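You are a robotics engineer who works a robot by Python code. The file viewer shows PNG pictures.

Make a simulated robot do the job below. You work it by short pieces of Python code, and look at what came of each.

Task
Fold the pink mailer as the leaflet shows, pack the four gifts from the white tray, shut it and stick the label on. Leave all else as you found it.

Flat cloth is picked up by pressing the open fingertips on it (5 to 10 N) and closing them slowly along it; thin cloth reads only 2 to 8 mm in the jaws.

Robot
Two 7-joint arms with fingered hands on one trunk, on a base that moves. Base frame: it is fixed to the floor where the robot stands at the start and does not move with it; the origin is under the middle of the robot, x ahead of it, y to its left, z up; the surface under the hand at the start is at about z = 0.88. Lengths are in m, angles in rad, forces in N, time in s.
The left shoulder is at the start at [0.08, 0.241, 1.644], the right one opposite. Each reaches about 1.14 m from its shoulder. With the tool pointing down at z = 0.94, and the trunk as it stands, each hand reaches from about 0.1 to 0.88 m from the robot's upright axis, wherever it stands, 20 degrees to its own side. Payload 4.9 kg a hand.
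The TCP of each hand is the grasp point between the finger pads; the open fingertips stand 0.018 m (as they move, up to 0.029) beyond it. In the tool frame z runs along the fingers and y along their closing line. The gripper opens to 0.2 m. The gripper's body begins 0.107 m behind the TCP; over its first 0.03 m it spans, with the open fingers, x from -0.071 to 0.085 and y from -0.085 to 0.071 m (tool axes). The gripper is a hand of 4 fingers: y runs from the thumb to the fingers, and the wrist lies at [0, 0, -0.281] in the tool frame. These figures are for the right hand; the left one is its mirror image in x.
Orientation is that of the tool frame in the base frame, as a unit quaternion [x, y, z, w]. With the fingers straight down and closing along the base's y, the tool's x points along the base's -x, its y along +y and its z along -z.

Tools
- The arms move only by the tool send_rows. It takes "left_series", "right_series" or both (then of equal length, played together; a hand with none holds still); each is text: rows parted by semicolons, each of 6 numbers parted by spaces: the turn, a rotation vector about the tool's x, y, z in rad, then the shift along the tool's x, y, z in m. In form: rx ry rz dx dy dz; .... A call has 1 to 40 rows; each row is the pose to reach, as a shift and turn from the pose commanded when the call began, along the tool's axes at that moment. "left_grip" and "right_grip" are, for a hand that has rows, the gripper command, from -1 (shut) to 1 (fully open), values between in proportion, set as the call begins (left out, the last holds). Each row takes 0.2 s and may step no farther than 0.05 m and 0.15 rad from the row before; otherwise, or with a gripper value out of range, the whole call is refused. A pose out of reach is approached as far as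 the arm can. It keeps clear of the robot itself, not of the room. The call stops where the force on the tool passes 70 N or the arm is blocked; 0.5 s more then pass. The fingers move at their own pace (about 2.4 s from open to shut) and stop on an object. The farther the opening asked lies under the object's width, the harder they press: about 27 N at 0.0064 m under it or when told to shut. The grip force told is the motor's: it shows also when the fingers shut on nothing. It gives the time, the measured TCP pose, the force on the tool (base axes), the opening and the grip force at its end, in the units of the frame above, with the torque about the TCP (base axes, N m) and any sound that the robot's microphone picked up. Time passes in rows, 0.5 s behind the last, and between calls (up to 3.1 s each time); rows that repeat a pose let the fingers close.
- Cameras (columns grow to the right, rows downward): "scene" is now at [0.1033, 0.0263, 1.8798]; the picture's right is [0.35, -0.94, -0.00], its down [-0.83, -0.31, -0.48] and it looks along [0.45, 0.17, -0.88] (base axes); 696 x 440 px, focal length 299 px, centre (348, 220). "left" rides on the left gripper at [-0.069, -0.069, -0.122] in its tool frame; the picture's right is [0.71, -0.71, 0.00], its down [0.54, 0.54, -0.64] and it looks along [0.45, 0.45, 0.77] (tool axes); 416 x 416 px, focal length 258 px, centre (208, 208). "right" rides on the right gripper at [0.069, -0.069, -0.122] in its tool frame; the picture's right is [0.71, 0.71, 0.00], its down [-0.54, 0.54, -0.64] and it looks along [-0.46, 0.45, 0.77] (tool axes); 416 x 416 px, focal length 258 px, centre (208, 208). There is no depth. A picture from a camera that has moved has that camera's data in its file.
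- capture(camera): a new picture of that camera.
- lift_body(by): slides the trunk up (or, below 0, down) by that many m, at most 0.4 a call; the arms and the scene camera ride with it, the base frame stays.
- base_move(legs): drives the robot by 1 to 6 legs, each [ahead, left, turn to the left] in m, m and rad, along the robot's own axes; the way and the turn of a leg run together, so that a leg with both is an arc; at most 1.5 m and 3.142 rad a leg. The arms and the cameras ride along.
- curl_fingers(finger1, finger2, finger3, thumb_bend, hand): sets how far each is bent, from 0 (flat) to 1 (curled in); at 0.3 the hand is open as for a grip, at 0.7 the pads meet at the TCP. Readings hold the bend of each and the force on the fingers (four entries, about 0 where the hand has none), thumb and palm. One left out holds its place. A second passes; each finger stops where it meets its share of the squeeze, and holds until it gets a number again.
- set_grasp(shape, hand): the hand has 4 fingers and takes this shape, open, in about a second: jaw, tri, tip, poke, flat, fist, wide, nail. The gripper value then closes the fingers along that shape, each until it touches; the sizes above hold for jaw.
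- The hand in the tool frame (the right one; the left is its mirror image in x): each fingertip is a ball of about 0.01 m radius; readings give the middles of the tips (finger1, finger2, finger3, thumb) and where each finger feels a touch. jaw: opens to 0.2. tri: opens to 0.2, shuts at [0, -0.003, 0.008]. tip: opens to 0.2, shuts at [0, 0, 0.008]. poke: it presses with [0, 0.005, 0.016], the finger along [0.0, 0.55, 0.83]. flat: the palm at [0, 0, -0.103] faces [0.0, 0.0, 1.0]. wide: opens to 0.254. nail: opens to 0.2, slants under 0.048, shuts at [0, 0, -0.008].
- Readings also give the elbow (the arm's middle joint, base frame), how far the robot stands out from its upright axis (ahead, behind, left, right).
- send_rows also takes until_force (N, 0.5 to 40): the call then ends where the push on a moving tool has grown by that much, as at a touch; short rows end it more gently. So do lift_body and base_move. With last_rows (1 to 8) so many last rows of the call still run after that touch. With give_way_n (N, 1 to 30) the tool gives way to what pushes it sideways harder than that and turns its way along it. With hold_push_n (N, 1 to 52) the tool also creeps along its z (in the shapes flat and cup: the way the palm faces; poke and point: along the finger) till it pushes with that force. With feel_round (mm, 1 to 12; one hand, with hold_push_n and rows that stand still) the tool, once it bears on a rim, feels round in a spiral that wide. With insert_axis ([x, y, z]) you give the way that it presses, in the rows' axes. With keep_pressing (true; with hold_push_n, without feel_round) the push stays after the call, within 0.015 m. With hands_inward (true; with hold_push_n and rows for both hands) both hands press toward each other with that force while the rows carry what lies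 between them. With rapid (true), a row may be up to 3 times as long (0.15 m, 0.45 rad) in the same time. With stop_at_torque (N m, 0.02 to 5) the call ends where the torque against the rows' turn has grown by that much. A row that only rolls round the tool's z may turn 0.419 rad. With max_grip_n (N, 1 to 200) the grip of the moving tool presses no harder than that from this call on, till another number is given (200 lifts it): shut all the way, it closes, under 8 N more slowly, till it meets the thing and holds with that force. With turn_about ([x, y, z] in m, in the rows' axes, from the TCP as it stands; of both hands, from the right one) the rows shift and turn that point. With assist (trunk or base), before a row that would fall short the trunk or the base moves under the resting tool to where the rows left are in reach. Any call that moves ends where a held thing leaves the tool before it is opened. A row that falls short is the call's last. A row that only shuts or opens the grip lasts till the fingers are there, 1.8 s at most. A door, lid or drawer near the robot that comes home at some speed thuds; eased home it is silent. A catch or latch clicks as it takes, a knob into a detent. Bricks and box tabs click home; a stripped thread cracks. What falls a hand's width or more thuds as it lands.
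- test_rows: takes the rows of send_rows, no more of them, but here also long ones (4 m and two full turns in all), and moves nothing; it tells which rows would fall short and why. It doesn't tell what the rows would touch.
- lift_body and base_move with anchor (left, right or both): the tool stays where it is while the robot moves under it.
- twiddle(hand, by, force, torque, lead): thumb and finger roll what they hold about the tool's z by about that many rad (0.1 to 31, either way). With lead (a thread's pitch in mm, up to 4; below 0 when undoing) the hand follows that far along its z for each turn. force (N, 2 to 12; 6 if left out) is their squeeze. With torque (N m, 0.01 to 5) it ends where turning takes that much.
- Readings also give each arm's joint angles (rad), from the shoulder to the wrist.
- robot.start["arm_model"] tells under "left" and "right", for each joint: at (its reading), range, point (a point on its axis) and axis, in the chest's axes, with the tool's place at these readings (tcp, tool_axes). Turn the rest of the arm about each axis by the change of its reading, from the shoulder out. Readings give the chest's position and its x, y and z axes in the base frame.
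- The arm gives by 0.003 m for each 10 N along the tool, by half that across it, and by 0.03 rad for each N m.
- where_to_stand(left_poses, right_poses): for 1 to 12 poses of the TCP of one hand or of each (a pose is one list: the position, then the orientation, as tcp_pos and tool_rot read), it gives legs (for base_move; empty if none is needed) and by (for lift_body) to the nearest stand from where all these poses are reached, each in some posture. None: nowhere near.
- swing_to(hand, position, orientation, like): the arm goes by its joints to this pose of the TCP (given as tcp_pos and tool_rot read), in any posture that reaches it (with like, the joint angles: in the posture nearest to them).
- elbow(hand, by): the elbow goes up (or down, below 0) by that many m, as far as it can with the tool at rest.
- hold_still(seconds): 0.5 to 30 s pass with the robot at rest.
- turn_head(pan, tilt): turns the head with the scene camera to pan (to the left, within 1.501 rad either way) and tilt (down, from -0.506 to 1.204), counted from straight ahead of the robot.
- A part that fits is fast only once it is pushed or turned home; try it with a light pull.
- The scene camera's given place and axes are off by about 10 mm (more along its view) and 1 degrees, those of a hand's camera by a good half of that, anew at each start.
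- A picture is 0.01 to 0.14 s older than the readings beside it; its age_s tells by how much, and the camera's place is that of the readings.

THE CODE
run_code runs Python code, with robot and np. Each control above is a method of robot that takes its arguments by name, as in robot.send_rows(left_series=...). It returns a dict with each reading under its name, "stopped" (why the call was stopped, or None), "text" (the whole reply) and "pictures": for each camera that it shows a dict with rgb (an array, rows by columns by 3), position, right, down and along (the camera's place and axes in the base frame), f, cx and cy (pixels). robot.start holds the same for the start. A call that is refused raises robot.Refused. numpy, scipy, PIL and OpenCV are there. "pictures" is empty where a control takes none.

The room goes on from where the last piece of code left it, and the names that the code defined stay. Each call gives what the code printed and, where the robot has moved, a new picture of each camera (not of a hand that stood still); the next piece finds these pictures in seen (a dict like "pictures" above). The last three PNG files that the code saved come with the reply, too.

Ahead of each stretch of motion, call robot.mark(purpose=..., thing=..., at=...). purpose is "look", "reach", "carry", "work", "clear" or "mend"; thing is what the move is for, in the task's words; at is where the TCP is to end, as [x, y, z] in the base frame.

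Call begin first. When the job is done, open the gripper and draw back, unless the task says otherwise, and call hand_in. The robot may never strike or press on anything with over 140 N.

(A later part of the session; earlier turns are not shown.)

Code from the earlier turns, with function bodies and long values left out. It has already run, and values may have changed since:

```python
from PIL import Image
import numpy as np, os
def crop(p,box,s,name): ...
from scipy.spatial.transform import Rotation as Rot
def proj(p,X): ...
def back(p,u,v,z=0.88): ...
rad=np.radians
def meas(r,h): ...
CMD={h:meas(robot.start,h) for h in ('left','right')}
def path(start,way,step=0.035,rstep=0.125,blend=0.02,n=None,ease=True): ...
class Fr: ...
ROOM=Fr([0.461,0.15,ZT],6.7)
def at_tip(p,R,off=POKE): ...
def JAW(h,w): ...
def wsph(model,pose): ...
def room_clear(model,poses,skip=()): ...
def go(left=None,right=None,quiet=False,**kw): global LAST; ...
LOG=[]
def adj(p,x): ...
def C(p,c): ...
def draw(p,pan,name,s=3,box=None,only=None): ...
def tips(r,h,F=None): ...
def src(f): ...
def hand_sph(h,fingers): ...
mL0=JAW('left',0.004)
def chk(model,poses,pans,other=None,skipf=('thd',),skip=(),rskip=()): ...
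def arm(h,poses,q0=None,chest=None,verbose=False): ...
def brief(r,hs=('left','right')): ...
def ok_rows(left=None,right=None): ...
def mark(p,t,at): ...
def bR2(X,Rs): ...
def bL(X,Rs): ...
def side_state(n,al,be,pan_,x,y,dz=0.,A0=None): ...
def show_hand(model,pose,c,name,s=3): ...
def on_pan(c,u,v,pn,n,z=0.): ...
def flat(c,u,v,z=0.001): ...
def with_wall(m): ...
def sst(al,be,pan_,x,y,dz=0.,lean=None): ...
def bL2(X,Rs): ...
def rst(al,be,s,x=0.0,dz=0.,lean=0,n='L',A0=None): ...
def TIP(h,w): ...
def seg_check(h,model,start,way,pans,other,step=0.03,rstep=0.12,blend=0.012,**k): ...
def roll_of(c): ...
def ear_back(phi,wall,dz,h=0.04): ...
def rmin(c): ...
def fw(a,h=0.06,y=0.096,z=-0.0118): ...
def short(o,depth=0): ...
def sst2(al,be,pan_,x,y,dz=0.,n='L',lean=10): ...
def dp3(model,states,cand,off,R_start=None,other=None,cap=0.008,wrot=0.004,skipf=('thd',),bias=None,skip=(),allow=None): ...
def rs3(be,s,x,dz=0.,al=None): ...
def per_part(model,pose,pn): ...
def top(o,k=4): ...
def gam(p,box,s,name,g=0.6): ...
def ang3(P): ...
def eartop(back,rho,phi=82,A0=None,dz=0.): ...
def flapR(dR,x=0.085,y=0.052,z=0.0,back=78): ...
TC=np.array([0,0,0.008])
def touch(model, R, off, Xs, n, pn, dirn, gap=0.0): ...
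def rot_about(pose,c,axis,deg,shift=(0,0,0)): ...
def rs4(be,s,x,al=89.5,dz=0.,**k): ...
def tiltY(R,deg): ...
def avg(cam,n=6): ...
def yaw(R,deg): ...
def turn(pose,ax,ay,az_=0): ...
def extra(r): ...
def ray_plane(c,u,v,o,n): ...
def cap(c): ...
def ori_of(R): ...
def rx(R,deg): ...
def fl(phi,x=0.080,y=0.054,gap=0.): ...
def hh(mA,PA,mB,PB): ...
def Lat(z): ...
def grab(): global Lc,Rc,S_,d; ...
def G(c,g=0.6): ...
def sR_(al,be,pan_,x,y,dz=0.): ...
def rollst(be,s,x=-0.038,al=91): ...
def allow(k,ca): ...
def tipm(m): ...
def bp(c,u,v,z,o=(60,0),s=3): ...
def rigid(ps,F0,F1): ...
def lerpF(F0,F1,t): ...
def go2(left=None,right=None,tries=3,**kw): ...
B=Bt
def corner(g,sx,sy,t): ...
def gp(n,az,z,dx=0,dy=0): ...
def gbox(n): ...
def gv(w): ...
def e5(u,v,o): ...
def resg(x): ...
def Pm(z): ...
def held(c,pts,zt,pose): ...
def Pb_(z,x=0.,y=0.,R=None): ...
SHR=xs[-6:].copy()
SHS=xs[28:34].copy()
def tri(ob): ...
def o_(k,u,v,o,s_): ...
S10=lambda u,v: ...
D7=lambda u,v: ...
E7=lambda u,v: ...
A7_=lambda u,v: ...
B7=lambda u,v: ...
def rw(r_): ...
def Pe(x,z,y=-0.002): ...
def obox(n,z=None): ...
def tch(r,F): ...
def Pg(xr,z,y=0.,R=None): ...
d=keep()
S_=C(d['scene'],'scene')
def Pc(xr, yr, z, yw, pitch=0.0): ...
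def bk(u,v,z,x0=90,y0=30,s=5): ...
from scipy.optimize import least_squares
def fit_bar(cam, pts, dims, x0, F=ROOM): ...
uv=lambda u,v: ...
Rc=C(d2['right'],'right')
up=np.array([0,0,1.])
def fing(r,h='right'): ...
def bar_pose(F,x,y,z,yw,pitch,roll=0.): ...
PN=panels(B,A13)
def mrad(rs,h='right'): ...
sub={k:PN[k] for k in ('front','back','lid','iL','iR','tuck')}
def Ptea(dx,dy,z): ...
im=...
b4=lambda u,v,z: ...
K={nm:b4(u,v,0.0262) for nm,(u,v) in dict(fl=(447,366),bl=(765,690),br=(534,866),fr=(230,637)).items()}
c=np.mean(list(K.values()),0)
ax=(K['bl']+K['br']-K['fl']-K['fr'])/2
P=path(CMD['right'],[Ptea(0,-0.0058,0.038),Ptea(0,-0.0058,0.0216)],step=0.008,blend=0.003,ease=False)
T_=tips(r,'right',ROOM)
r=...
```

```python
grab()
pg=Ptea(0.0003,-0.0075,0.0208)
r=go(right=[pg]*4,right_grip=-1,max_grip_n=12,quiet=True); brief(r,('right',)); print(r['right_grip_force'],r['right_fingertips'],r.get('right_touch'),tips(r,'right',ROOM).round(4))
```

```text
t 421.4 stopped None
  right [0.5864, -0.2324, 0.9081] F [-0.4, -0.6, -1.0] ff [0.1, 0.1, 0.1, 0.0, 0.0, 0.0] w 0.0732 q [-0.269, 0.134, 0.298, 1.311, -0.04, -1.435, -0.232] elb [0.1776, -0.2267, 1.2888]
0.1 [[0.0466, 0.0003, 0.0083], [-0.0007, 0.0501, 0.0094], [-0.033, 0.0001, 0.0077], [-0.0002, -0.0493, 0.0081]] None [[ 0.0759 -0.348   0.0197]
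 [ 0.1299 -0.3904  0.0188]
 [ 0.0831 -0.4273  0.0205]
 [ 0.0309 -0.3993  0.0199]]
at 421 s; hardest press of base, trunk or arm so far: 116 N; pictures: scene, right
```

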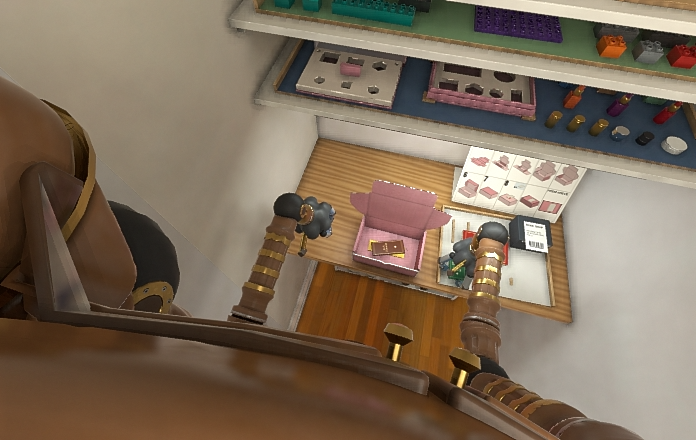

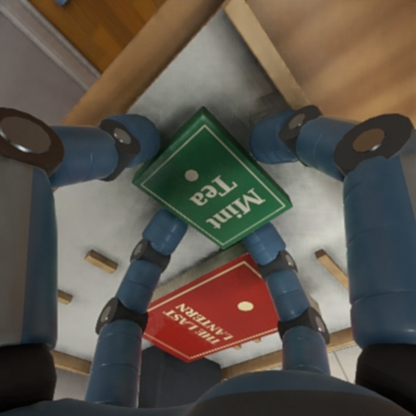

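```python
grab()
r=robot.hold_still(seconds=0.5); LAST=r; brief(r,('right',)); print(r['right_grip_force'],r['right_fingertips'],r.get('right_touch'),tips(r,'right',ROOM).round(4))
```

```text
t 421.9 stopped None
  right [0.5864, -0.2326, 0.9083] F [0.4, -0.2, 0.2] ff [1.5, 0.1, 1.8, 0.0, 0.2, 0.0] w 0.0715 q [-0.269, 0.134, 0.298, 1.311, -0.042, -1.435, -0.232] elb [0.1776, -0.2267, 1.2888]
10.3 [[0.0466, 0.0003, 0.0083], [0.0009, 0.0495, 0.0082], [-0.0265, -0.0001, 0.0089], [-0.0002, -0.0493, 0.0081]] [[0.0395, 0.0007, 0.0088], None, [-0.0186, 0.0011, 0.0093], None] [[ 0.0758 -0.3482  0.0199]
 [ 0.1291 -0.3891  0.0202]
 [ 0.0823 -0.421   0.0194]
 [ 0.0309 -0.3995  0.0201]]
at 422 s; hardest press of base, trunk or arm so far: 116 N; pictures: scene
```

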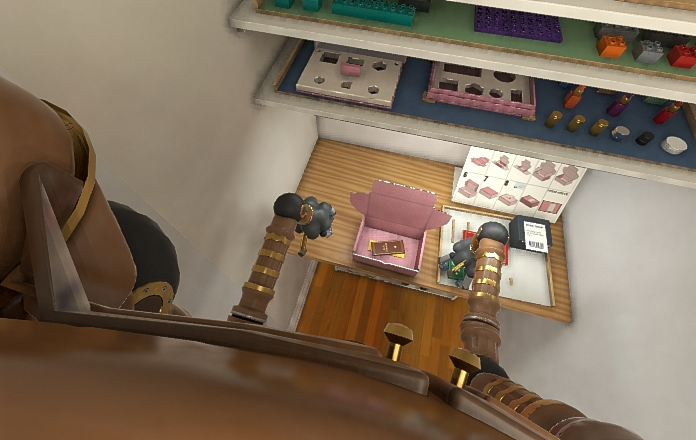

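```python
p0=CMD['right']
P=[p0]*3+[(p0[0]+up*z,p0[1]) for z in (0.003,0.010,0.02)]
mark('carry','tea',B.w(0.004,0,0.03))
r=go(right=P,quiet=True); brief(r,('right',)); print(r['right_grip_force'],r['right_fingertips'],r.get('right_touch'),tips(r,'right',ROOM).round(4))
```

```text
t 423.6 stopped None
  right [0.5874, -0.2326, 0.9286] F [-0.3, 0.7, 0.4] ff [10.2, 9.9, 9.4, 0.0, 9.7, 0.0] w 0.0704 q [-0.272, 0.124, 0.293, 1.372, -0.037, -1.485, -0.229] elb [0.1742, -0.226, 1.2801]
11.4 [[0.0457, -0.0001, 0.008], [0.0001, 0.0472, 0.0073], [-0.0259, 0.0004, 0.0077], [0.0005, -0.0475, 0.0065]] [[0.04, -0.0001, 0.0078], [-0.0004, 0.04, 0.0072], [-0.0192, 0.0003, 0.0069], [0.0003, -0.0406, 0.0074]] [[ 0.0764 -0.3493  0.0405]
 [ 0.1279 -0.3901  0.0414]
 [ 0.0838 -0.4205  0.0409]
 [ 0.0336 -0.3988  0.042 ]]
at 424 s; hardest press of base, trunk or arm so far: 116 N; pictures: scene, right
```

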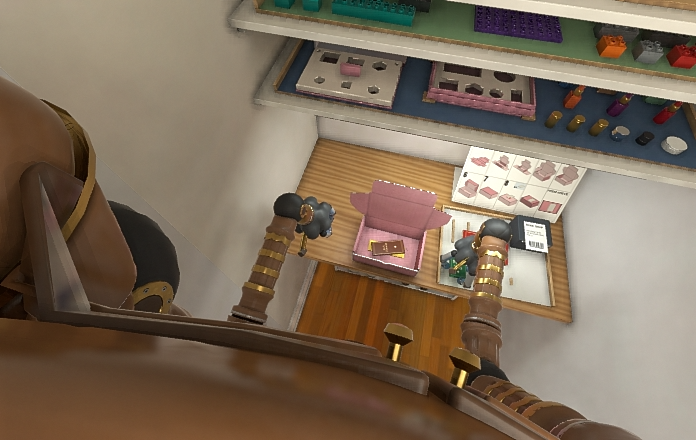

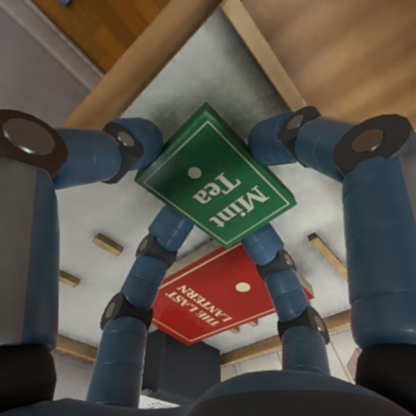

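```python
grab()
cTea=np.array([0.0104,0,0.008])
def PteaB(x,y,z,az): return at_tip(B.w(x,y,z),B.o(az),cTea)
mTh=hand_sph('right',fing(LAST)); mTo=JAW('right',0.088)
p0=CMD['right']
pe=PteaB(0.004,-0.001,0.027,-40)
for m in (mTh,mTo): print(sorted([(round(v,4),k) for k,v in per_part(m,pe,sub).items()])[:4])
way=[(p0[0]+np.array([0,0.01,0.05]),yaw(p0[1],-5)),PteaB(-0.01,-0.15,0.118,-25),PteaB(0.002,-0.001,0.112,-40),PteaB(0.004,-0.001,0.04,-40)]
P=path(p0,way,step=0.034,blend=0.03)+path(way[-1],[pe],step=0.007,ease=False)
a=arm('right',P); c=chk(mTh,P,PN,other=wsph(mL0,CMD['left']),skipf=(),skip=('base',)); print(len(P),a,c)
assert a['margin'][0]>0.25 and c['pan'][0]>0.004 and c['other']>0.03 and ok_rows(right=P)
r=go(right=P,quiet=True); brief(r,('right',)); print(r['right_fingertips'], r.get('right_touch'), tips(r,'right',B).round(4))
```

```text
[(0.009, ('front', 'thp')), (0.0116, ('front', 'thm')), (0.0126, ('lid', 'f2')), (0.0142, ('back', 'f2'))]
[(0.0072, ('front', 'thp')), (0.0085, ('front', 'thm')), (0.0096, ('lid', 'f2')), (0.0121, ('back', 'f2'))]
15 {'margin': (0.33, 6, 5), 'err': np.float64(0.0), 'wall': np.float64(0.338), 'furn': np.float64(0.084), 'q': array([-0.62,  0.28,  0.16,  1.13, -0.04, -1.41,  1.08])} {'pan': (0.009, 'front', 'thp', 14), 'room': {'trayrim': (0.024, 'f1d', 0), 'tea': (0.019, 'f3d', 0), 'book': (0.022, 'f2d', 0), 'table': (0.017, 'f1d', 14)}, 'other': 0.095}
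t 427.1 stopped None
  right [0.5733, 0.0298, 0.9173] F [-0.2, 0.7, 4.2] ff [12.1, 10.1, 11.8, 0.0, 10.0, 0.0] w 0.0705 q [-0.639, 0.267, 0.19, 1.154, -0.049, -1.414, 1.073] elb [0.2089, -0.1516, 1.3038]
[[0.0453, -0.0007, 0.0069], [-0.0012, 0.0474, 0.0069], [-0.027, -0.0005, 0.0067], [0.0005, -0.0475, 0.0065]] [[0.0389, -0.0008, 0.0089], [0.0001, 0.0394, 0.0078], [-0.02, 0.0007, 0.0099], [0.0, -0.0401, 0.0079]] [[ 0.0263  0.0276  0.0291]
 [ 0.0333 -0.0389  0.0291]
 [-0.02   -0.0279  0.0293]
 [-0.0383  0.0233  0.0295]]
at 427 s; hardest press of base, trunk or arm so far: 116 N; pictures: scene, right
```

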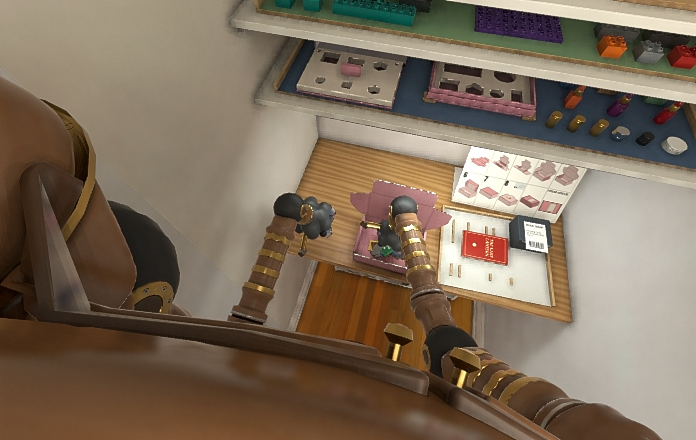

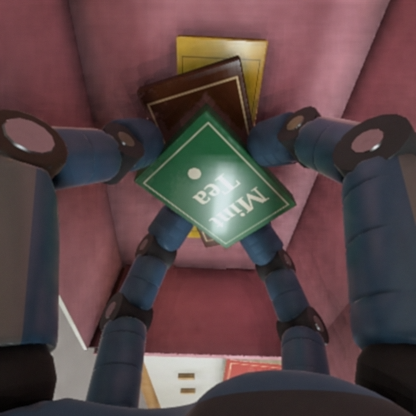

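```python
grab()
mark('clear','tea',B.w(0,0,0.12))
p0=CMD['right']; p1=(p0[0]+up*0.002,p0[1])
r=go2(right=[p1]*3,right_grip=gv(0.088)); brief(r,('right',)); print(r['right_fingertips'], r.get('right_touch'), tips(r,'right',B).round(4))
```

```text
t 428.9 stopped None
  right [0.5723, 0.0275, 0.9179] F [1.1, 0.0, 2.1] ff [0.1, 1.6, 0.1, 0.1, 0.0, 0.1] w 0.0892 q [-0.639, 0.265, 0.19, 1.159, -0.051, -1.415, 1.073] elb [0.2114, -0.1548, 1.3043]
[[0.0536, -0.0004, 0.0071], [0.0009, 0.0599, 0.0079], [-0.0542, 0.0004, 0.0084], [-0.0002, -0.0529, 0.0082]] [None, [-0.0059, 0.0604, 0.0206], None, None] [[ 0.0307  0.0316  0.0296]
 [ 0.043  -0.0475  0.0288]
 [-0.038  -0.0515  0.0281]
 [-0.0441  0.0241  0.0284]]
at 429 s; hardest press of base, trunk or arm so far: 116 N; pictures: scene, right
```

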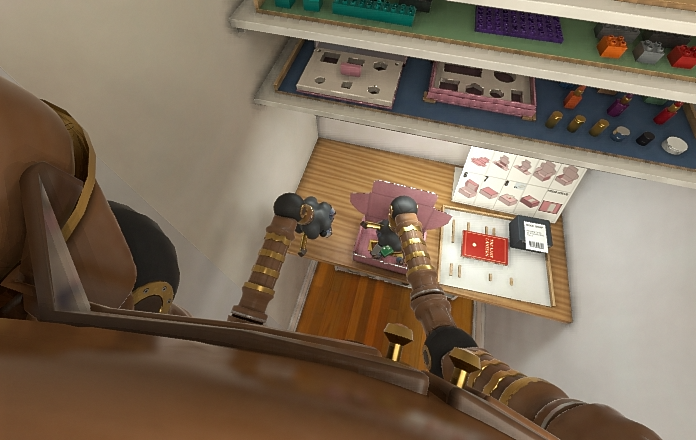

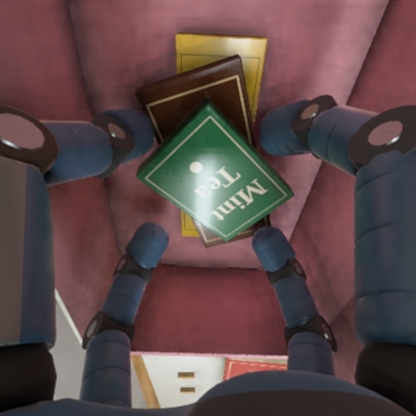

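```python
grab(); Ra=adj(Rc,SHR); Sa=adj(S_,SHS)
pts=[((-1,1,1),(209,103)),((1,1,1),(295.5,198)),((1,-1,1),(226,242)),((-1,-1,1),(135,176))]
x,e,Wf=fit_bar(Ra,pts,(0.078,0.0575,0.010),[0.004,0,0.021,0,0,-40],F=B); print('tea',x.round(4),e)
crop(d['scene'],(435,200,555,300),10,'s.png')
Rp=adj(C(LOG[-6]['right'],'right'),SHR) if False else None
for L_ in LOG[-8:]:
    if L_['right'] is not None: print(L_['r']['time'],ROOM.b(L_['right']['position']).round(3))
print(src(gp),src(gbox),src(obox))
```

```text
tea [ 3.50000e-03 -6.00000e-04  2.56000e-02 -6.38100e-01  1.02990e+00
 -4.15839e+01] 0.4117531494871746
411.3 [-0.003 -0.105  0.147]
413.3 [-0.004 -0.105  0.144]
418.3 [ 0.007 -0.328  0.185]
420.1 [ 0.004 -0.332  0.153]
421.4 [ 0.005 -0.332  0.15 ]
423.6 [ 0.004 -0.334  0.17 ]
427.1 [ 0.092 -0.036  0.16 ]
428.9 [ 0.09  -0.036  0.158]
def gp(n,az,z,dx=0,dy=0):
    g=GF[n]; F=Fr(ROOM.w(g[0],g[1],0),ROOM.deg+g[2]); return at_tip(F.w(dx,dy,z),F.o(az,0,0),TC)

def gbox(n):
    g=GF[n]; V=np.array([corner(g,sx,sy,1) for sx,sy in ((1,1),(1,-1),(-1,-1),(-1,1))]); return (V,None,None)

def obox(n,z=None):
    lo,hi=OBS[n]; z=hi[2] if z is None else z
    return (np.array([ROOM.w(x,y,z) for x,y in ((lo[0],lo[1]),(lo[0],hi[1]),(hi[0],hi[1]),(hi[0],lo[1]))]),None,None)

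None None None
at 429 s; hardest press of base, trunk or arm so far: 116 N; pictures: s.png
```

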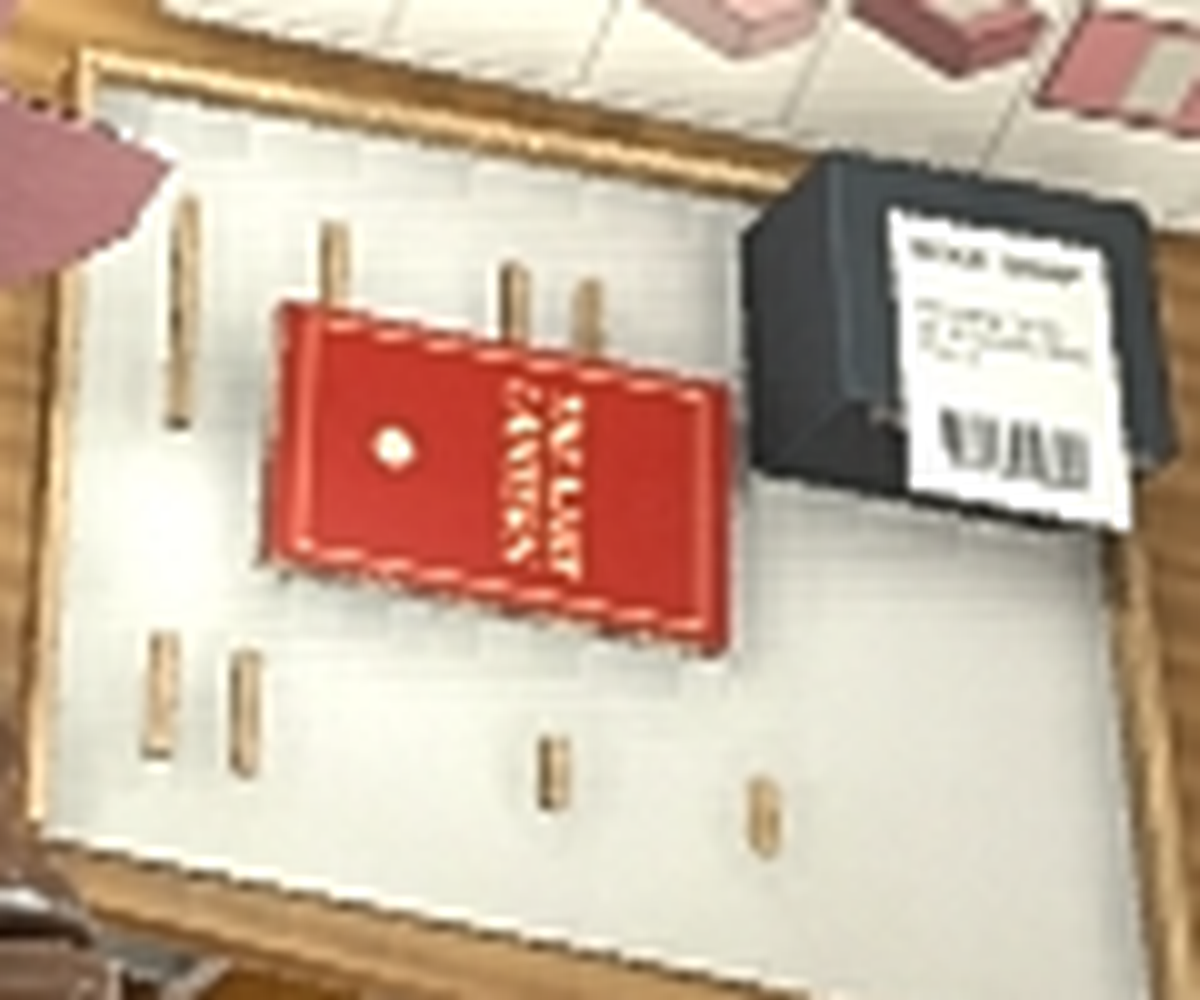

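```python
ims=[]
LB={round(L_['r']['time'],1):L_ for L_ in LOG[-9:] if L_['right'] is not None}
for t in (418.3,423.6):
    ims.append(np.array(Image.fromarray((255*(LB[t]['right']['rgb']/255.)**0.6).astype('uint8')).crop((120,195,340,355)).resize((1320,960),Image.LANCZOS)))
Image.fromarray(ims[0]).save('a.png'); Image.fromarray(ims[1]).save('b.png')
```

```text
at 429 s; hardest press of base, trunk or arm so far: 116 N; pictures: a.png, b.png
```

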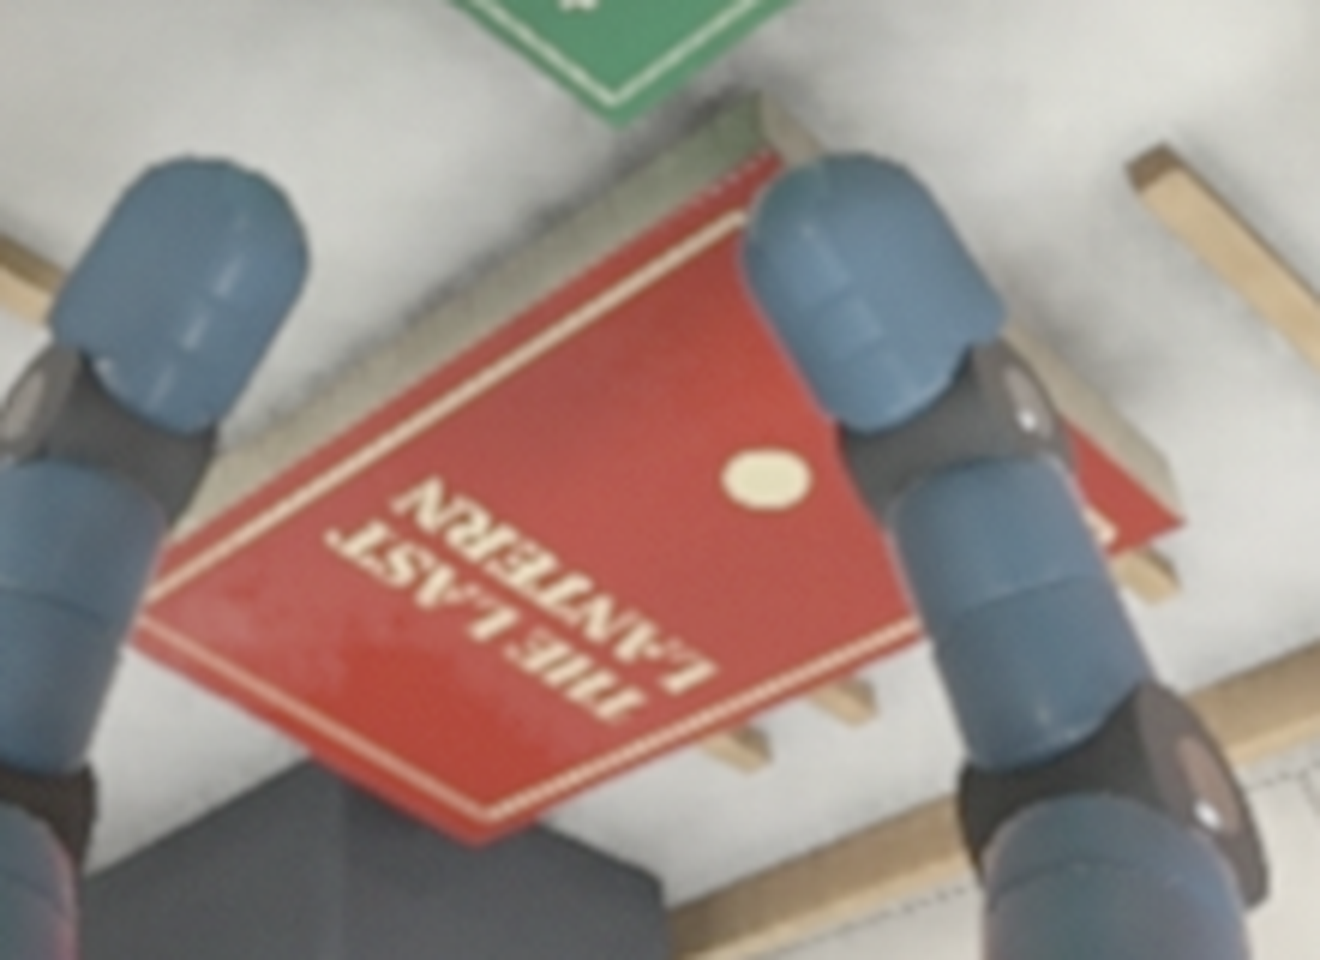

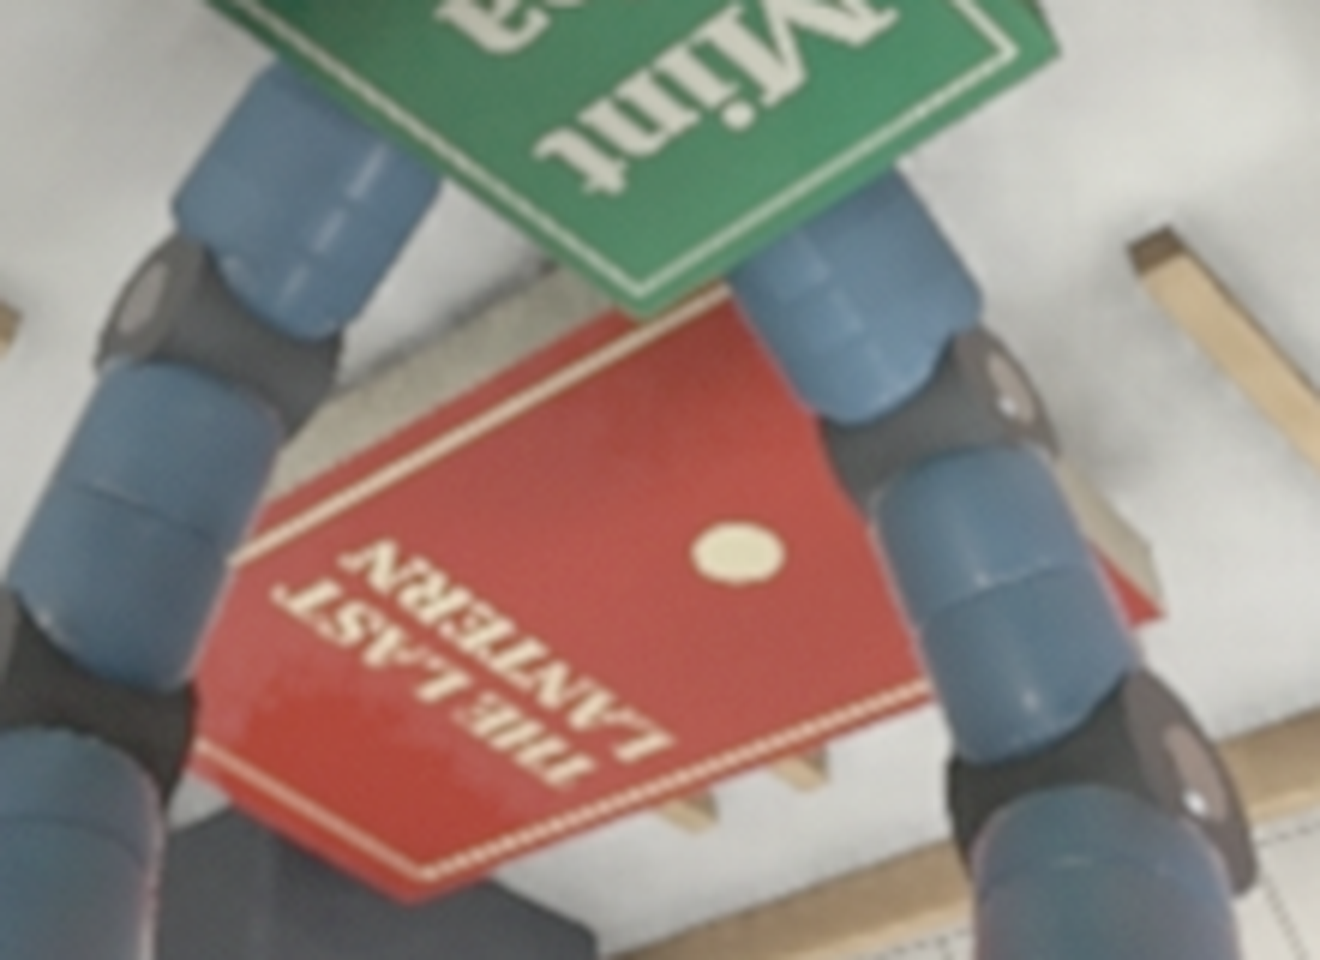

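```python
ca,cb=[adj(C(LB[t]['right'],'right'),SHR) for t in (418.3,423.6)]
u6=lambda u,v:(120+u/6,195+v/6); us=lambda u,v:(435+u/10,200+v/10)
# front-right top corner from the two edges in picture a
def isect(a,b,c,d_):
    a,b,c,d_=map(np.array,(a,b,c,d_)); t=np.linalg.solve(np.c_[b-a,c-d_],c-a); return a+t[0]*(b-a)
frc=isect((778,145),(165,550),(482,852),(128,646)); print(frc)
obs=[(ca,(-1,1,1),u6(778,145),1),(ca,(-1,1,-1),u6(760,93),1),(ca,(1,1,1),u6(1186,521),1),(ca,(1,1,-1),u6(1168,457),1),(ca,(1,-1,1),u6(482,852),1),(ca,(-1,-1,1),u6(*frc),0.6),
     (cb,(1,1,1),u6(1168,614),1),(cb,(1,1,-1),u6(1148,545),1),(cb,(1,-1,1),u6(412,909),1),
     (Sa,(1,1,1),us(278,301),1),(Sa,(1,-1,1),us(731,386),1),(Sa,(-1,-1,1),us(726,653),1),(Sa,(-1,1,1),us(266,556),1)]
def Wb(x,s): return ROOM.w(*(Rot.from_euler('xyz',x[3:6],degrees=True).apply(np.array(s)*x[6:9]/2)+x[:3]))
s=least_squares(lambda x:np.concatenate([(proj(c,Wb(x,sg)[None])[0]-u)*w for c,sg,u,w in obs]),[0.195,-0.485,0.02,0,0,1.4,0.109,0.167,0.013],x_scale=[.001]*3+[1]*3+[.001]*3)
XBK=s.x; print(s.x.round(4),np.sqrt(np.mean(s.fun**2)))
for sg in [(-1,1,-1),(-1,-1,-1),(1,1,-1),(1,-1,-1),(-1,1,1),(-1,-1,1),(1,1,1),(1,-1,1)]: print(sg,ROOM.b(Wb(s.x,sg)).round(4))
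for nm,(u,v) in dict(s0b=(186,197),s0f=(180,415),s1=(335,222),s2=(514,262),s3=(590,280)).items(): print(nm,ROOM.b(back(Sa,*us(u,v),0.88+0.016)).round(4))
print('stick ends a',[ROOM.b(back(ca,*u6(u,v),0.896)).round(4) for u,v in [(1165,598),(866,718),(760,768),(1155,175)]])
print('disp corner',ROOM.b(back(Sa,*us(752,468),0.8885)).round(4),ROOM.b(back(Sa,*us(742,235),0.8885)).round(4),ROOM.b(back(Sa,*us(848,398),0.959)).round(4))
```

```text
[ 70.41566042 612.49046906]
[ 0.1937 -0.4831  0.024  -0.1631 -4.4964  1.8291  0.1065  0.1673  0.0128] 0.4689599167950771
(-1, 1, -1) [ 0.1385 -0.4012  0.0133]
(-1, -1, -1) [ 0.1438 -0.5684  0.0137]
(1, 1, -1) [ 0.2446 -0.3978  0.0216]
(1, -1, -1) [ 0.2499 -0.565   0.0221]
(-1, 1, 1) [ 0.1375 -0.4012  0.026 ]
(-1, -1, 1) [ 0.1428 -0.5684  0.0265]
(1, 1, 1) [ 0.2436 -0.3978  0.0343]
(1, -1, 1) [ 0.2489 -0.565   0.0348]
s0b [ 0.2897 -0.3622  0.016 ]
s0f [ 0.1923 -0.368   0.016 ]
s1 [ 0.293 -0.421  0.016]
s2 [ 0.2924 -0.4913  0.016 ]
s3 [ 0.2917 -0.5208  0.016 ]
stick ends a [array([ 0.2934, -0.422 ,  0.016 ]), array([ 0.2918, -0.4916,  0.016 ]), array([ 0.2939, -0.5217,  0.016 ]), array([ 0.1891, -0.3677,  0.016 ])]
disp corner [ 0.2284 -0.5866  0.0085] [ 0.3323 -0.5828  0.0085] [ 0.2264 -0.5877  0.079 ]
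at 429 s; hardest press of base, trunk or arm so far: 116 N; pictures: none, as the robot has not moved
```

```python
FBK=Fr(ROOM.w(XBK[0],XBK[1],0),ROOM.deg+XBK[5])
def Pbook(z,pitch=4.,dx=0.,dy=0.,az=-45):
    R=Rot.from_rotvec(-FBK.R[:,1]*rad(pitch)).as_matrix()@FBK.o(az)
    return at_tip(FBK.w(dx,dy,z),R,TC)
p0=CMD['right']; mNow=JAW('right',0.09); mO=JAW('right',0.176)
u1=(p0[0]+B.R@np.array([-0.002,0,0.082]),p0[1]); P1=path(p0,[u1],step=0.03,ease=False)
u2=at_tip(B.w(-0.02,-0.08,0.122),B.o(-42),TC); u3=at_tip(B.w(-0.015,-0.25,0.12),B.o(-42),TC)
P2=path(u1,[u2,u3,Pbook(0.11,3,-0.01,0.005),Pbook(0.06,4,-0.002)],step=0.04,blend=0.03)
a=arm('right',P1+P2); print(len(P1),len(P2),a)
c1=chk(mNow,P1,PN,skipf=(),skip=('base',)); c2=chk(mO,P2,PN,skipf=(),skip=('base',)); print(c1,c2)
print('final',room_clear(mO,[Pbook(0.0245)],skip=('tea',)))
assert a['margin'][0]>0.25 and c1['pan'][0]>0.003 and c2['pan'][0]>0.005
r=go2(right=P1); print(r['stopped'],r['right_finger forces'],tips(r,'right',B)[:,2].round(3))
assert tips(r,'right',B)[:,2].min()>0.1
mark('reach','book',Pbook(0.0245)[0])
r=go2(right=P2,right_grip=gv(0.176)); brief(r,('right',)); print(r['right_fingertips'],tips(r,'right',ROOM).round(4))
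```

```text
3 12 {'margin': (0.32, 6, 8), 'err': np.float64(0.0), 'wall': np.float64(0.246), 'furn': np.float64(0.059), 'q': array([-0.14,  0.41,  0.42,  1.04, -0.14, -1.36,  0.41])}
{'pan': (0.0124, 'lid', 'f2p', 0), 'room': {}} {'pan': (0.0092, 'lid', 'f2d', 0), 'room': {'tea': (0.017, 'thd', 11), 'book': (0.02, 'f3d', 11), 'disp': (0.021, 'f2d', 11)}}
final {'table': (0.009, 'f3d', 0), 'book': (-0.003, 'f1d', 0), 'disp': (0.02, 'f2m', 0)}
None [0.1, 0.0, 0.0, 0.0, 0.1, 0.0] [0.111 0.11  0.109 0.11 ]
t 433.5 stopped None
  right [0.7057, -0.3081, 0.9465] F [-0.5, -0.1, 0.1] ff [0.0, 0.0, 0.1, 0.0, 0.0, 0.1] w 0.1737 q [-0.161, 0.396, 0.443, 1.072, -0.141, -1.363, 0.4] elb [0.2855, -0.226, 1.324]
[[0.0984, -0.0003, 0.0075], [0.0001, 0.098, 0.0087], [-0.0985, 0.0001, 0.0091], [0.0, -0.0986, 0.0075]] [[ 0.2567 -0.4112  0.0639]
 [ 0.2619 -0.5502  0.0629]
 [ 0.1234 -0.5557  0.0525]
 [ 0.1181 -0.4164  0.0539]]
at 434 s; hardest press of base, trunk or arm so far: 116 N; pictures: scene, right
```

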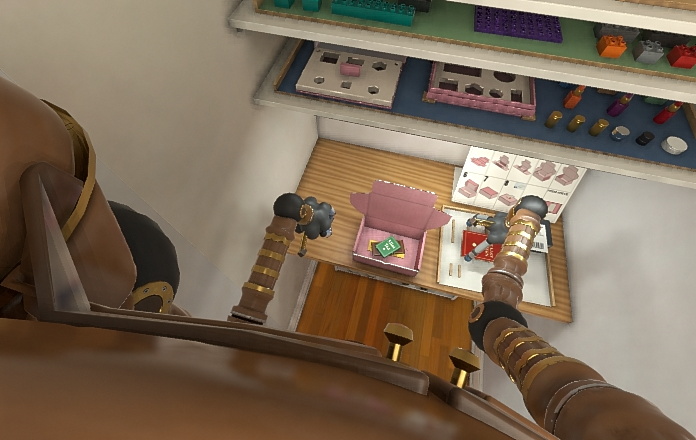

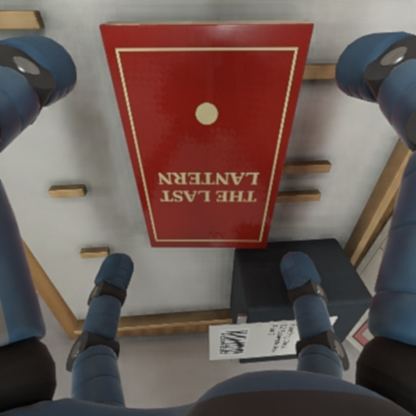

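```python
grab(); Ra=adj(Rc,SHR)
im=Image.fromarray((255*(d['right']['rgb']/255.)**0.6).astype('uint8')).crop((80,0,360,280)).resize((1400,1400),Image.LANCZOS); im.save('r.png')
print([(sg,((proj(Ra,Wb(XBK,sg)[None])[0]-[80,0])*5).round()) for sg in [(-1,1,1),(1,1,1),(1,-1,1),(-1,-1,1),(-1,1,-1),(1,1,-1)]])
```

```text
[((-1, 1, 1), array([100., 123.])), ((1, 1, 1), array([1161.,  127.])), ((1, -1, 1), array([ 923., 1244.])), ((-1, -1, 1), array([ 342., 1240.])), ((-1, 1, -1), array([139., 113.])), ((1, 1, -1), array([1125.,  116.]))]
at 434 s; hardest press of base, trunk or arm so far: 116 N; pictures: r.png
```

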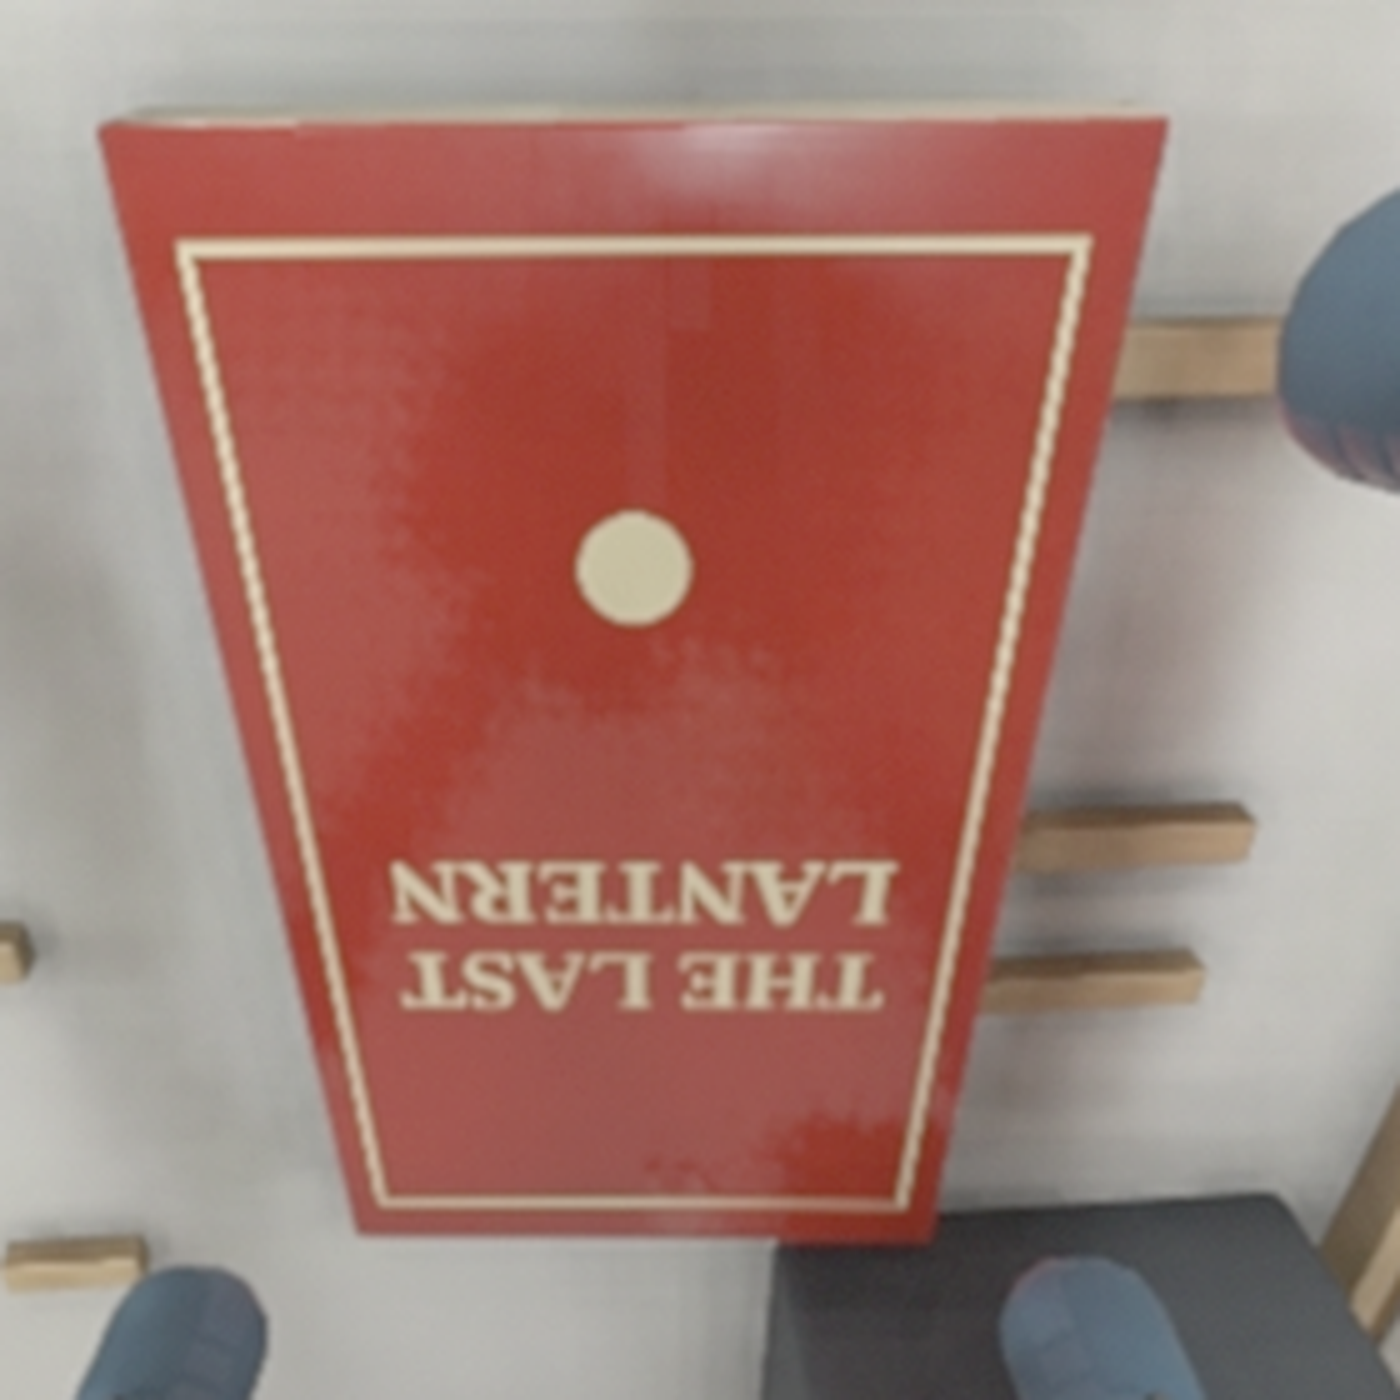

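```python
u5=lambda u,v:(80+u/5,v/5)
obs2=obs+[(Ra,(-1,1,1),u5(98,127),2),(Ra,(1,1,1),u5(1169,120),2),(Ra,(1,-1,1),u5(934,1243),2),(Ra,(-1,-1,1),u5(356,1234),2),(Ra,(-1,1,-1),u5(140,110),1),(Ra,(1,1,-1),u5(1135,102),1)]
s=least_squares(lambda x:np.concatenate([(proj(c,Wb(x,sg)[None])[0]-u)*w for c,sg,u,w in obs2]),XBK,x_scale=[.001]*3+[1]*3+[.001]*3)
XBK=s.x; print(s.x.round(4),np.sqrt(np.mean(s.fun**2)))
for sg in [(-1,1,-1),(-1,-1,-1),(1,1,-1),(1,-1,-1),(-1,1,1),(1,1,1)]: print(sg,ROOM.b(Wb(s.x,sg)).round(4))
print('stick1 top',[ROOM.b(back(Ra,*u5(u,v),0.896)).round(4) for u,v in [(1200,330),(1200,398)]])
FBK=Fr(ROOM.w(XBK[0],XBK[1],0),ROOM.deg+XBK[5])
Tt=np.array(LAST['right_fingertips']); pe=Pbook(0.0258,3.5,0.0005,0.002); print(((Tt@pe[1].T+pe[0]-ROOM.c)@ROOM.R).round(4))
P=path(CMD['right'],[Pbook(0.042,3.5,0.0005,0.002),pe],step=0.008,blend=0.003,ease=False)
assert abs(XBK[4]+4.5)<1.5 and abs(XBK[2]-0.024)<0.003
r=go(right=P,quiet=True,until_force=3); brief(r,('right',)); T_=tips(r,'right',ROOM); print(T_.round(4),r.get('right_touch'))
```

```text
[ 0.1948 -0.4839  0.0227  0.6552 -5.1568  2.3912  0.1072  0.1695  0.0133] 0.6930482498535413
(-1, 1, -1) [ 0.1384 -0.4013  0.0122]
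(-1, -1, -1) [ 0.1456 -0.5707  0.0102]
(1, 1, -1) [ 0.2451 -0.3969  0.0218]
(1, -1, -1) [ 0.2523 -0.5662  0.0199]
(-1, 1, 1) [ 0.1372 -0.4015  0.0254]
(1, 1, 1) [ 0.2439 -0.3971  0.0351]
stick1 top [array([ 0.2622, -0.4192,  0.016 ]), array([ 0.2647, -0.4268,  0.016 ])]
[[ 0.2614 -0.4093  0.0305]
 [ 0.2673 -0.5481  0.0293]
 [ 0.1288 -0.5544  0.0205]
 [ 0.1227 -0.4151  0.022 ]]
t 435.5 stopped None
  right [0.7102, -0.3044, 0.9131] F [0.2, -0.3, -0.7] ff [0.0, 0.0, 0.0, 0.0, 0.0, 0.1] w 0.1737 q [-0.129, 0.445, 0.436, 0.909, -0.168, -1.258, 0.398] elb [0.308, -0.2328, 1.3353]
[[ 0.261  -0.4075  0.0298]
 [ 0.2673 -0.5464  0.0292]
 [ 0.1289 -0.5532  0.0198]
 [ 0.1223 -0.4139  0.0208]] None
at 436 s; hardest press of base, trunk or arm so far: 116 N; pictures: scene, right
```

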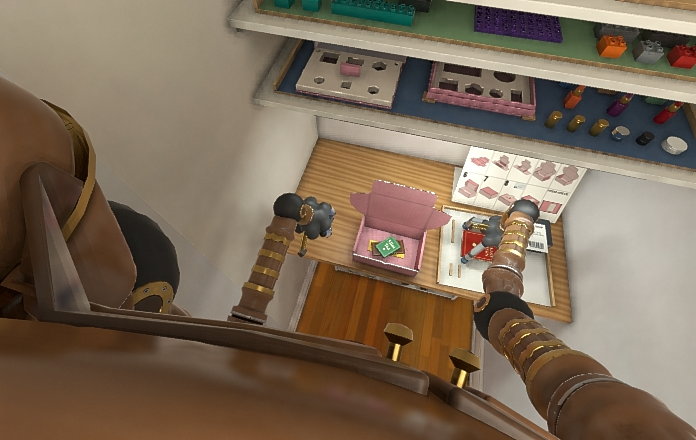

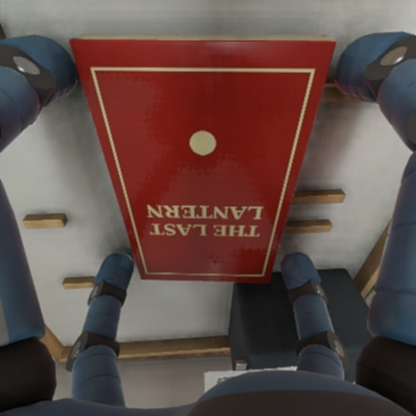

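```python
grab()
r=go(right=[CMD['right']]*8,right_grip=-1,max_grip_n=14,quiet=True); brief(r,('right',)); print(r['right_grip_force'],r['right_fingertips'],r.get('right_touch'),tips(r,'right',ROOM).round(4))
```

```text
t 438.0 stopped None
  right [0.7101, -0.3048, 0.9134] F [0.3, 0.9, 1.4] ff [15.4, 13.9, 13.4, 0.0, 14.7, 0.1] w 0.1442 q [-0.129, 0.443, 0.438, 0.911, -0.164, -1.258, 0.396] elb [0.3077, -0.2282, 1.3366]
13.5 [[0.0792, 0.0029, 0.0078], [0.005, 0.0793, 0.0082], [-0.0822, -0.0037, 0.0102], [0.0001, -0.0871, 0.0086]] [[0.0742, -0.0013, 0.0085], [0.0001, 0.0744, 0.0083], [-0.0789, 0.0006, 0.0084], [0.0035, -0.0829, 0.0062]] [[ 0.2504 -0.4244  0.0292]
 [ 0.2565 -0.5307  0.0292]
 [ 0.1368 -0.5388  0.0195]
 [ 0.1309 -0.4218  0.0207]]
at 438 s; hardest press of base, trunk or arm so far: 116 N; pictures: scene, right
```

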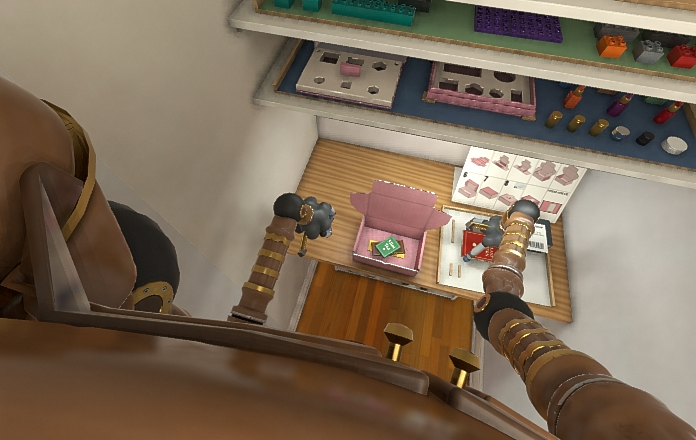

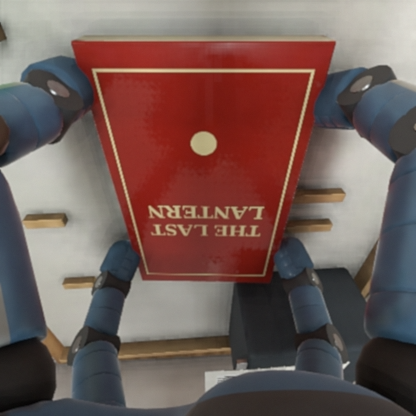

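```python
grab(); pm,Rm_=meas(LAST,'right')
cT=(ROOM.w(*XBK[:3])-pm)@Rm_; RT=Rm_.T@ROOM.R@Rot.from_euler('xyz',XBK[3:6],degrees=True).as_matrix(); print(cT.round(4))
mBk=hand_sph('right',fing(LAST)); mBo=JAW('right',0.164)
for X in (0,0.002):
    pe=bar_pose(B,X,0,0.037,0,-1.5)
    for m in (mBk,mBo): print(X,sorted([(round(v,4),k) for k,v in per_part(m,pe,sub).items()])[:5])
p0=CMD['right']
w1=(p0[0]+up*0.004,p0[1]); w2=(p0[0]+up*0.012+ROOM.R@np.array([-0.001,0.002,0]),p0[1]); w3=bar_pose(ROOM,0.188,-0.476,0.052,1.5,-3)
mark('carry','book',bar_pose(B,0.001,0,0.037,0,-1.5)[0])
r=go(right=[w1,w2]+path(w2,[w3],n=2),quiet=True); brief(r,('right',)); print(r['right_grip_force'],r['right_fingertips'],r.get('right_touch'))
```

```text
[-0.0025  0.0019  0.0107]
0 [(0.0054, ('lid', 'f1')), (0.0054, ('lid', 'f2')), (0.006, ('front', 'thm')), (0.0083, ('front', 'f3')), (0.0089, ('back', 'f1'))]
0 [(0.0023, ('back', 'f1')), (0.0024, ('back', 'f2')), (0.0031, ('front', 'f3')), (0.0036, ('front', 'thm')), (0.0038, ('lid', 'f1'))]
0.002 [(0.0034, ('lid', 'f1')), (0.0034, ('lid', 'f2')), (0.0069, ('back', 'f1')), (0.007, ('back', 'f2')), (0.008, ('front', 'thm'))]
0.002 [(0.0003, ('back', 'f1')), (0.0004, ('back', 'f2')), (0.0018, ('lid', 'f1')), (0.0018, ('lid', 'f2')), (0.0051, ('front', 'f3'))]
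t 439.4 stopped None
  right [0.7032, -0.2973, 0.9426] F [0.4, 0.2, -0.9] ff [15.5, 15.1, 15.6, 0.0, 15.3, 0.0] w 0.1451 q [-0.168, 0.415, 0.431, 1.03, -0.168, -1.377, 0.438] elb [0.2956, -0.2216, 1.3296]
13.8 [[0.0792, 0.0029, 0.0078], [0.0042, 0.0785, 0.0093], [-0.083, -0.0045, 0.009], [0.0001, -0.0871, 0.0086]] [[0.0747, -0.0013, 0.0091], [-0.0006, 0.0739, 0.0087], [-0.0791, 0.0, 0.0091], [0.0034, -0.0834, 0.0065]]
at 439 s; hardest press of base, trunk or arm so far: 116 N; pictures: scene, right
```

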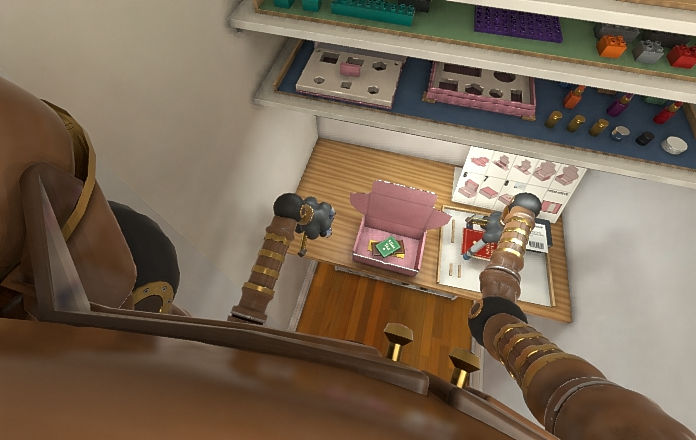

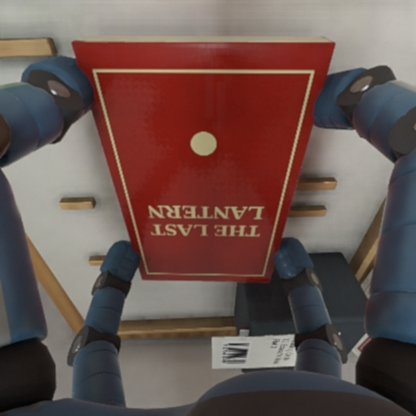

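```python
grab(); p0=CMD['right']
bookS=np.array([[*(cT+RT@np.array([a*0.048,b*0.079,0])),0.008] for a in np.linspace(-1,1,5) for b in np.linspace(-1,1,7)])
mBkB=(np.r_[mBk[0],bookS],mBk[1]+['book']*len(bookS))
way=[bar_pose(ROOM,0.13,-0.40,0.105,0,-2),bar_pose(B,-0.014,-0.17,0.118,0,-1.5),bar_pose(B,-0.004,0,0.115,0,-1.5),bar_pose(B,0.0,0,0.052,0,-1.5)]
pe=bar_pose(B,0.0,0,0.0385,0,-1.5)
P=path(p0,way,step=0.032,blend=0.025)+path(way[-1],[pe],step=0.007,ease=False)
a=arm('right',P); c=chk(mBkB,P,PN,other=wsph(mL0,CMD['left']),skipf=(),skip=('base',)); print(len(P),a,c)
assert a['margin'][0]>0.25 and c['pan'][0]>0.004 and c['other']>0.03 and ok_rows(right=P)
r=go(right=P,quiet=True); brief(r,('right',)); print(r['right_fingertips'], r.get('right_touch'), tips(r,'right',B).round(4)); pm,Rm_=meas(r,'right'); print(B.b(pm+Rm_@cT).round(4))
```

```text
18 {'margin': (0.32, 6, 7), 'err': np.float64(0.0), 'wall': np.float64(0.271), 'furn': np.float64(0.072), 'q': array([-0.67,  0.29,  0.21,  1.15, -0.07, -1.44,  1.18])} {'pan': (-0.009, 'dR', 'f1p', 4), 'room': {'tea': (0.022, 'thd', 0), 'book': (0.022, 'book', 0), 'disp': (0.031, 'book', 0), 'table': (0.031, 'book', 17)}, 'other': 0.082}
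Traceback (most recent call last):
  File "code357", line 9, in <module>
    assert a['margin'][0]>0.25 and c['pan'][0]>0.004 and c['other']>0.03 and ok_rows(right=P)
           ^^^^^^^^^^^^^^^^^^^^^^^^^^^^^^^^^^^^^^^^^^^^^^^^^^^^^^^^^^^^^^^^^^^^^^^^^^^^^^^^^^
AssertionError
at 439 s; hardest press of base, trunk or arm so far: 116 N; pictures: none, as the robot has not moved
```

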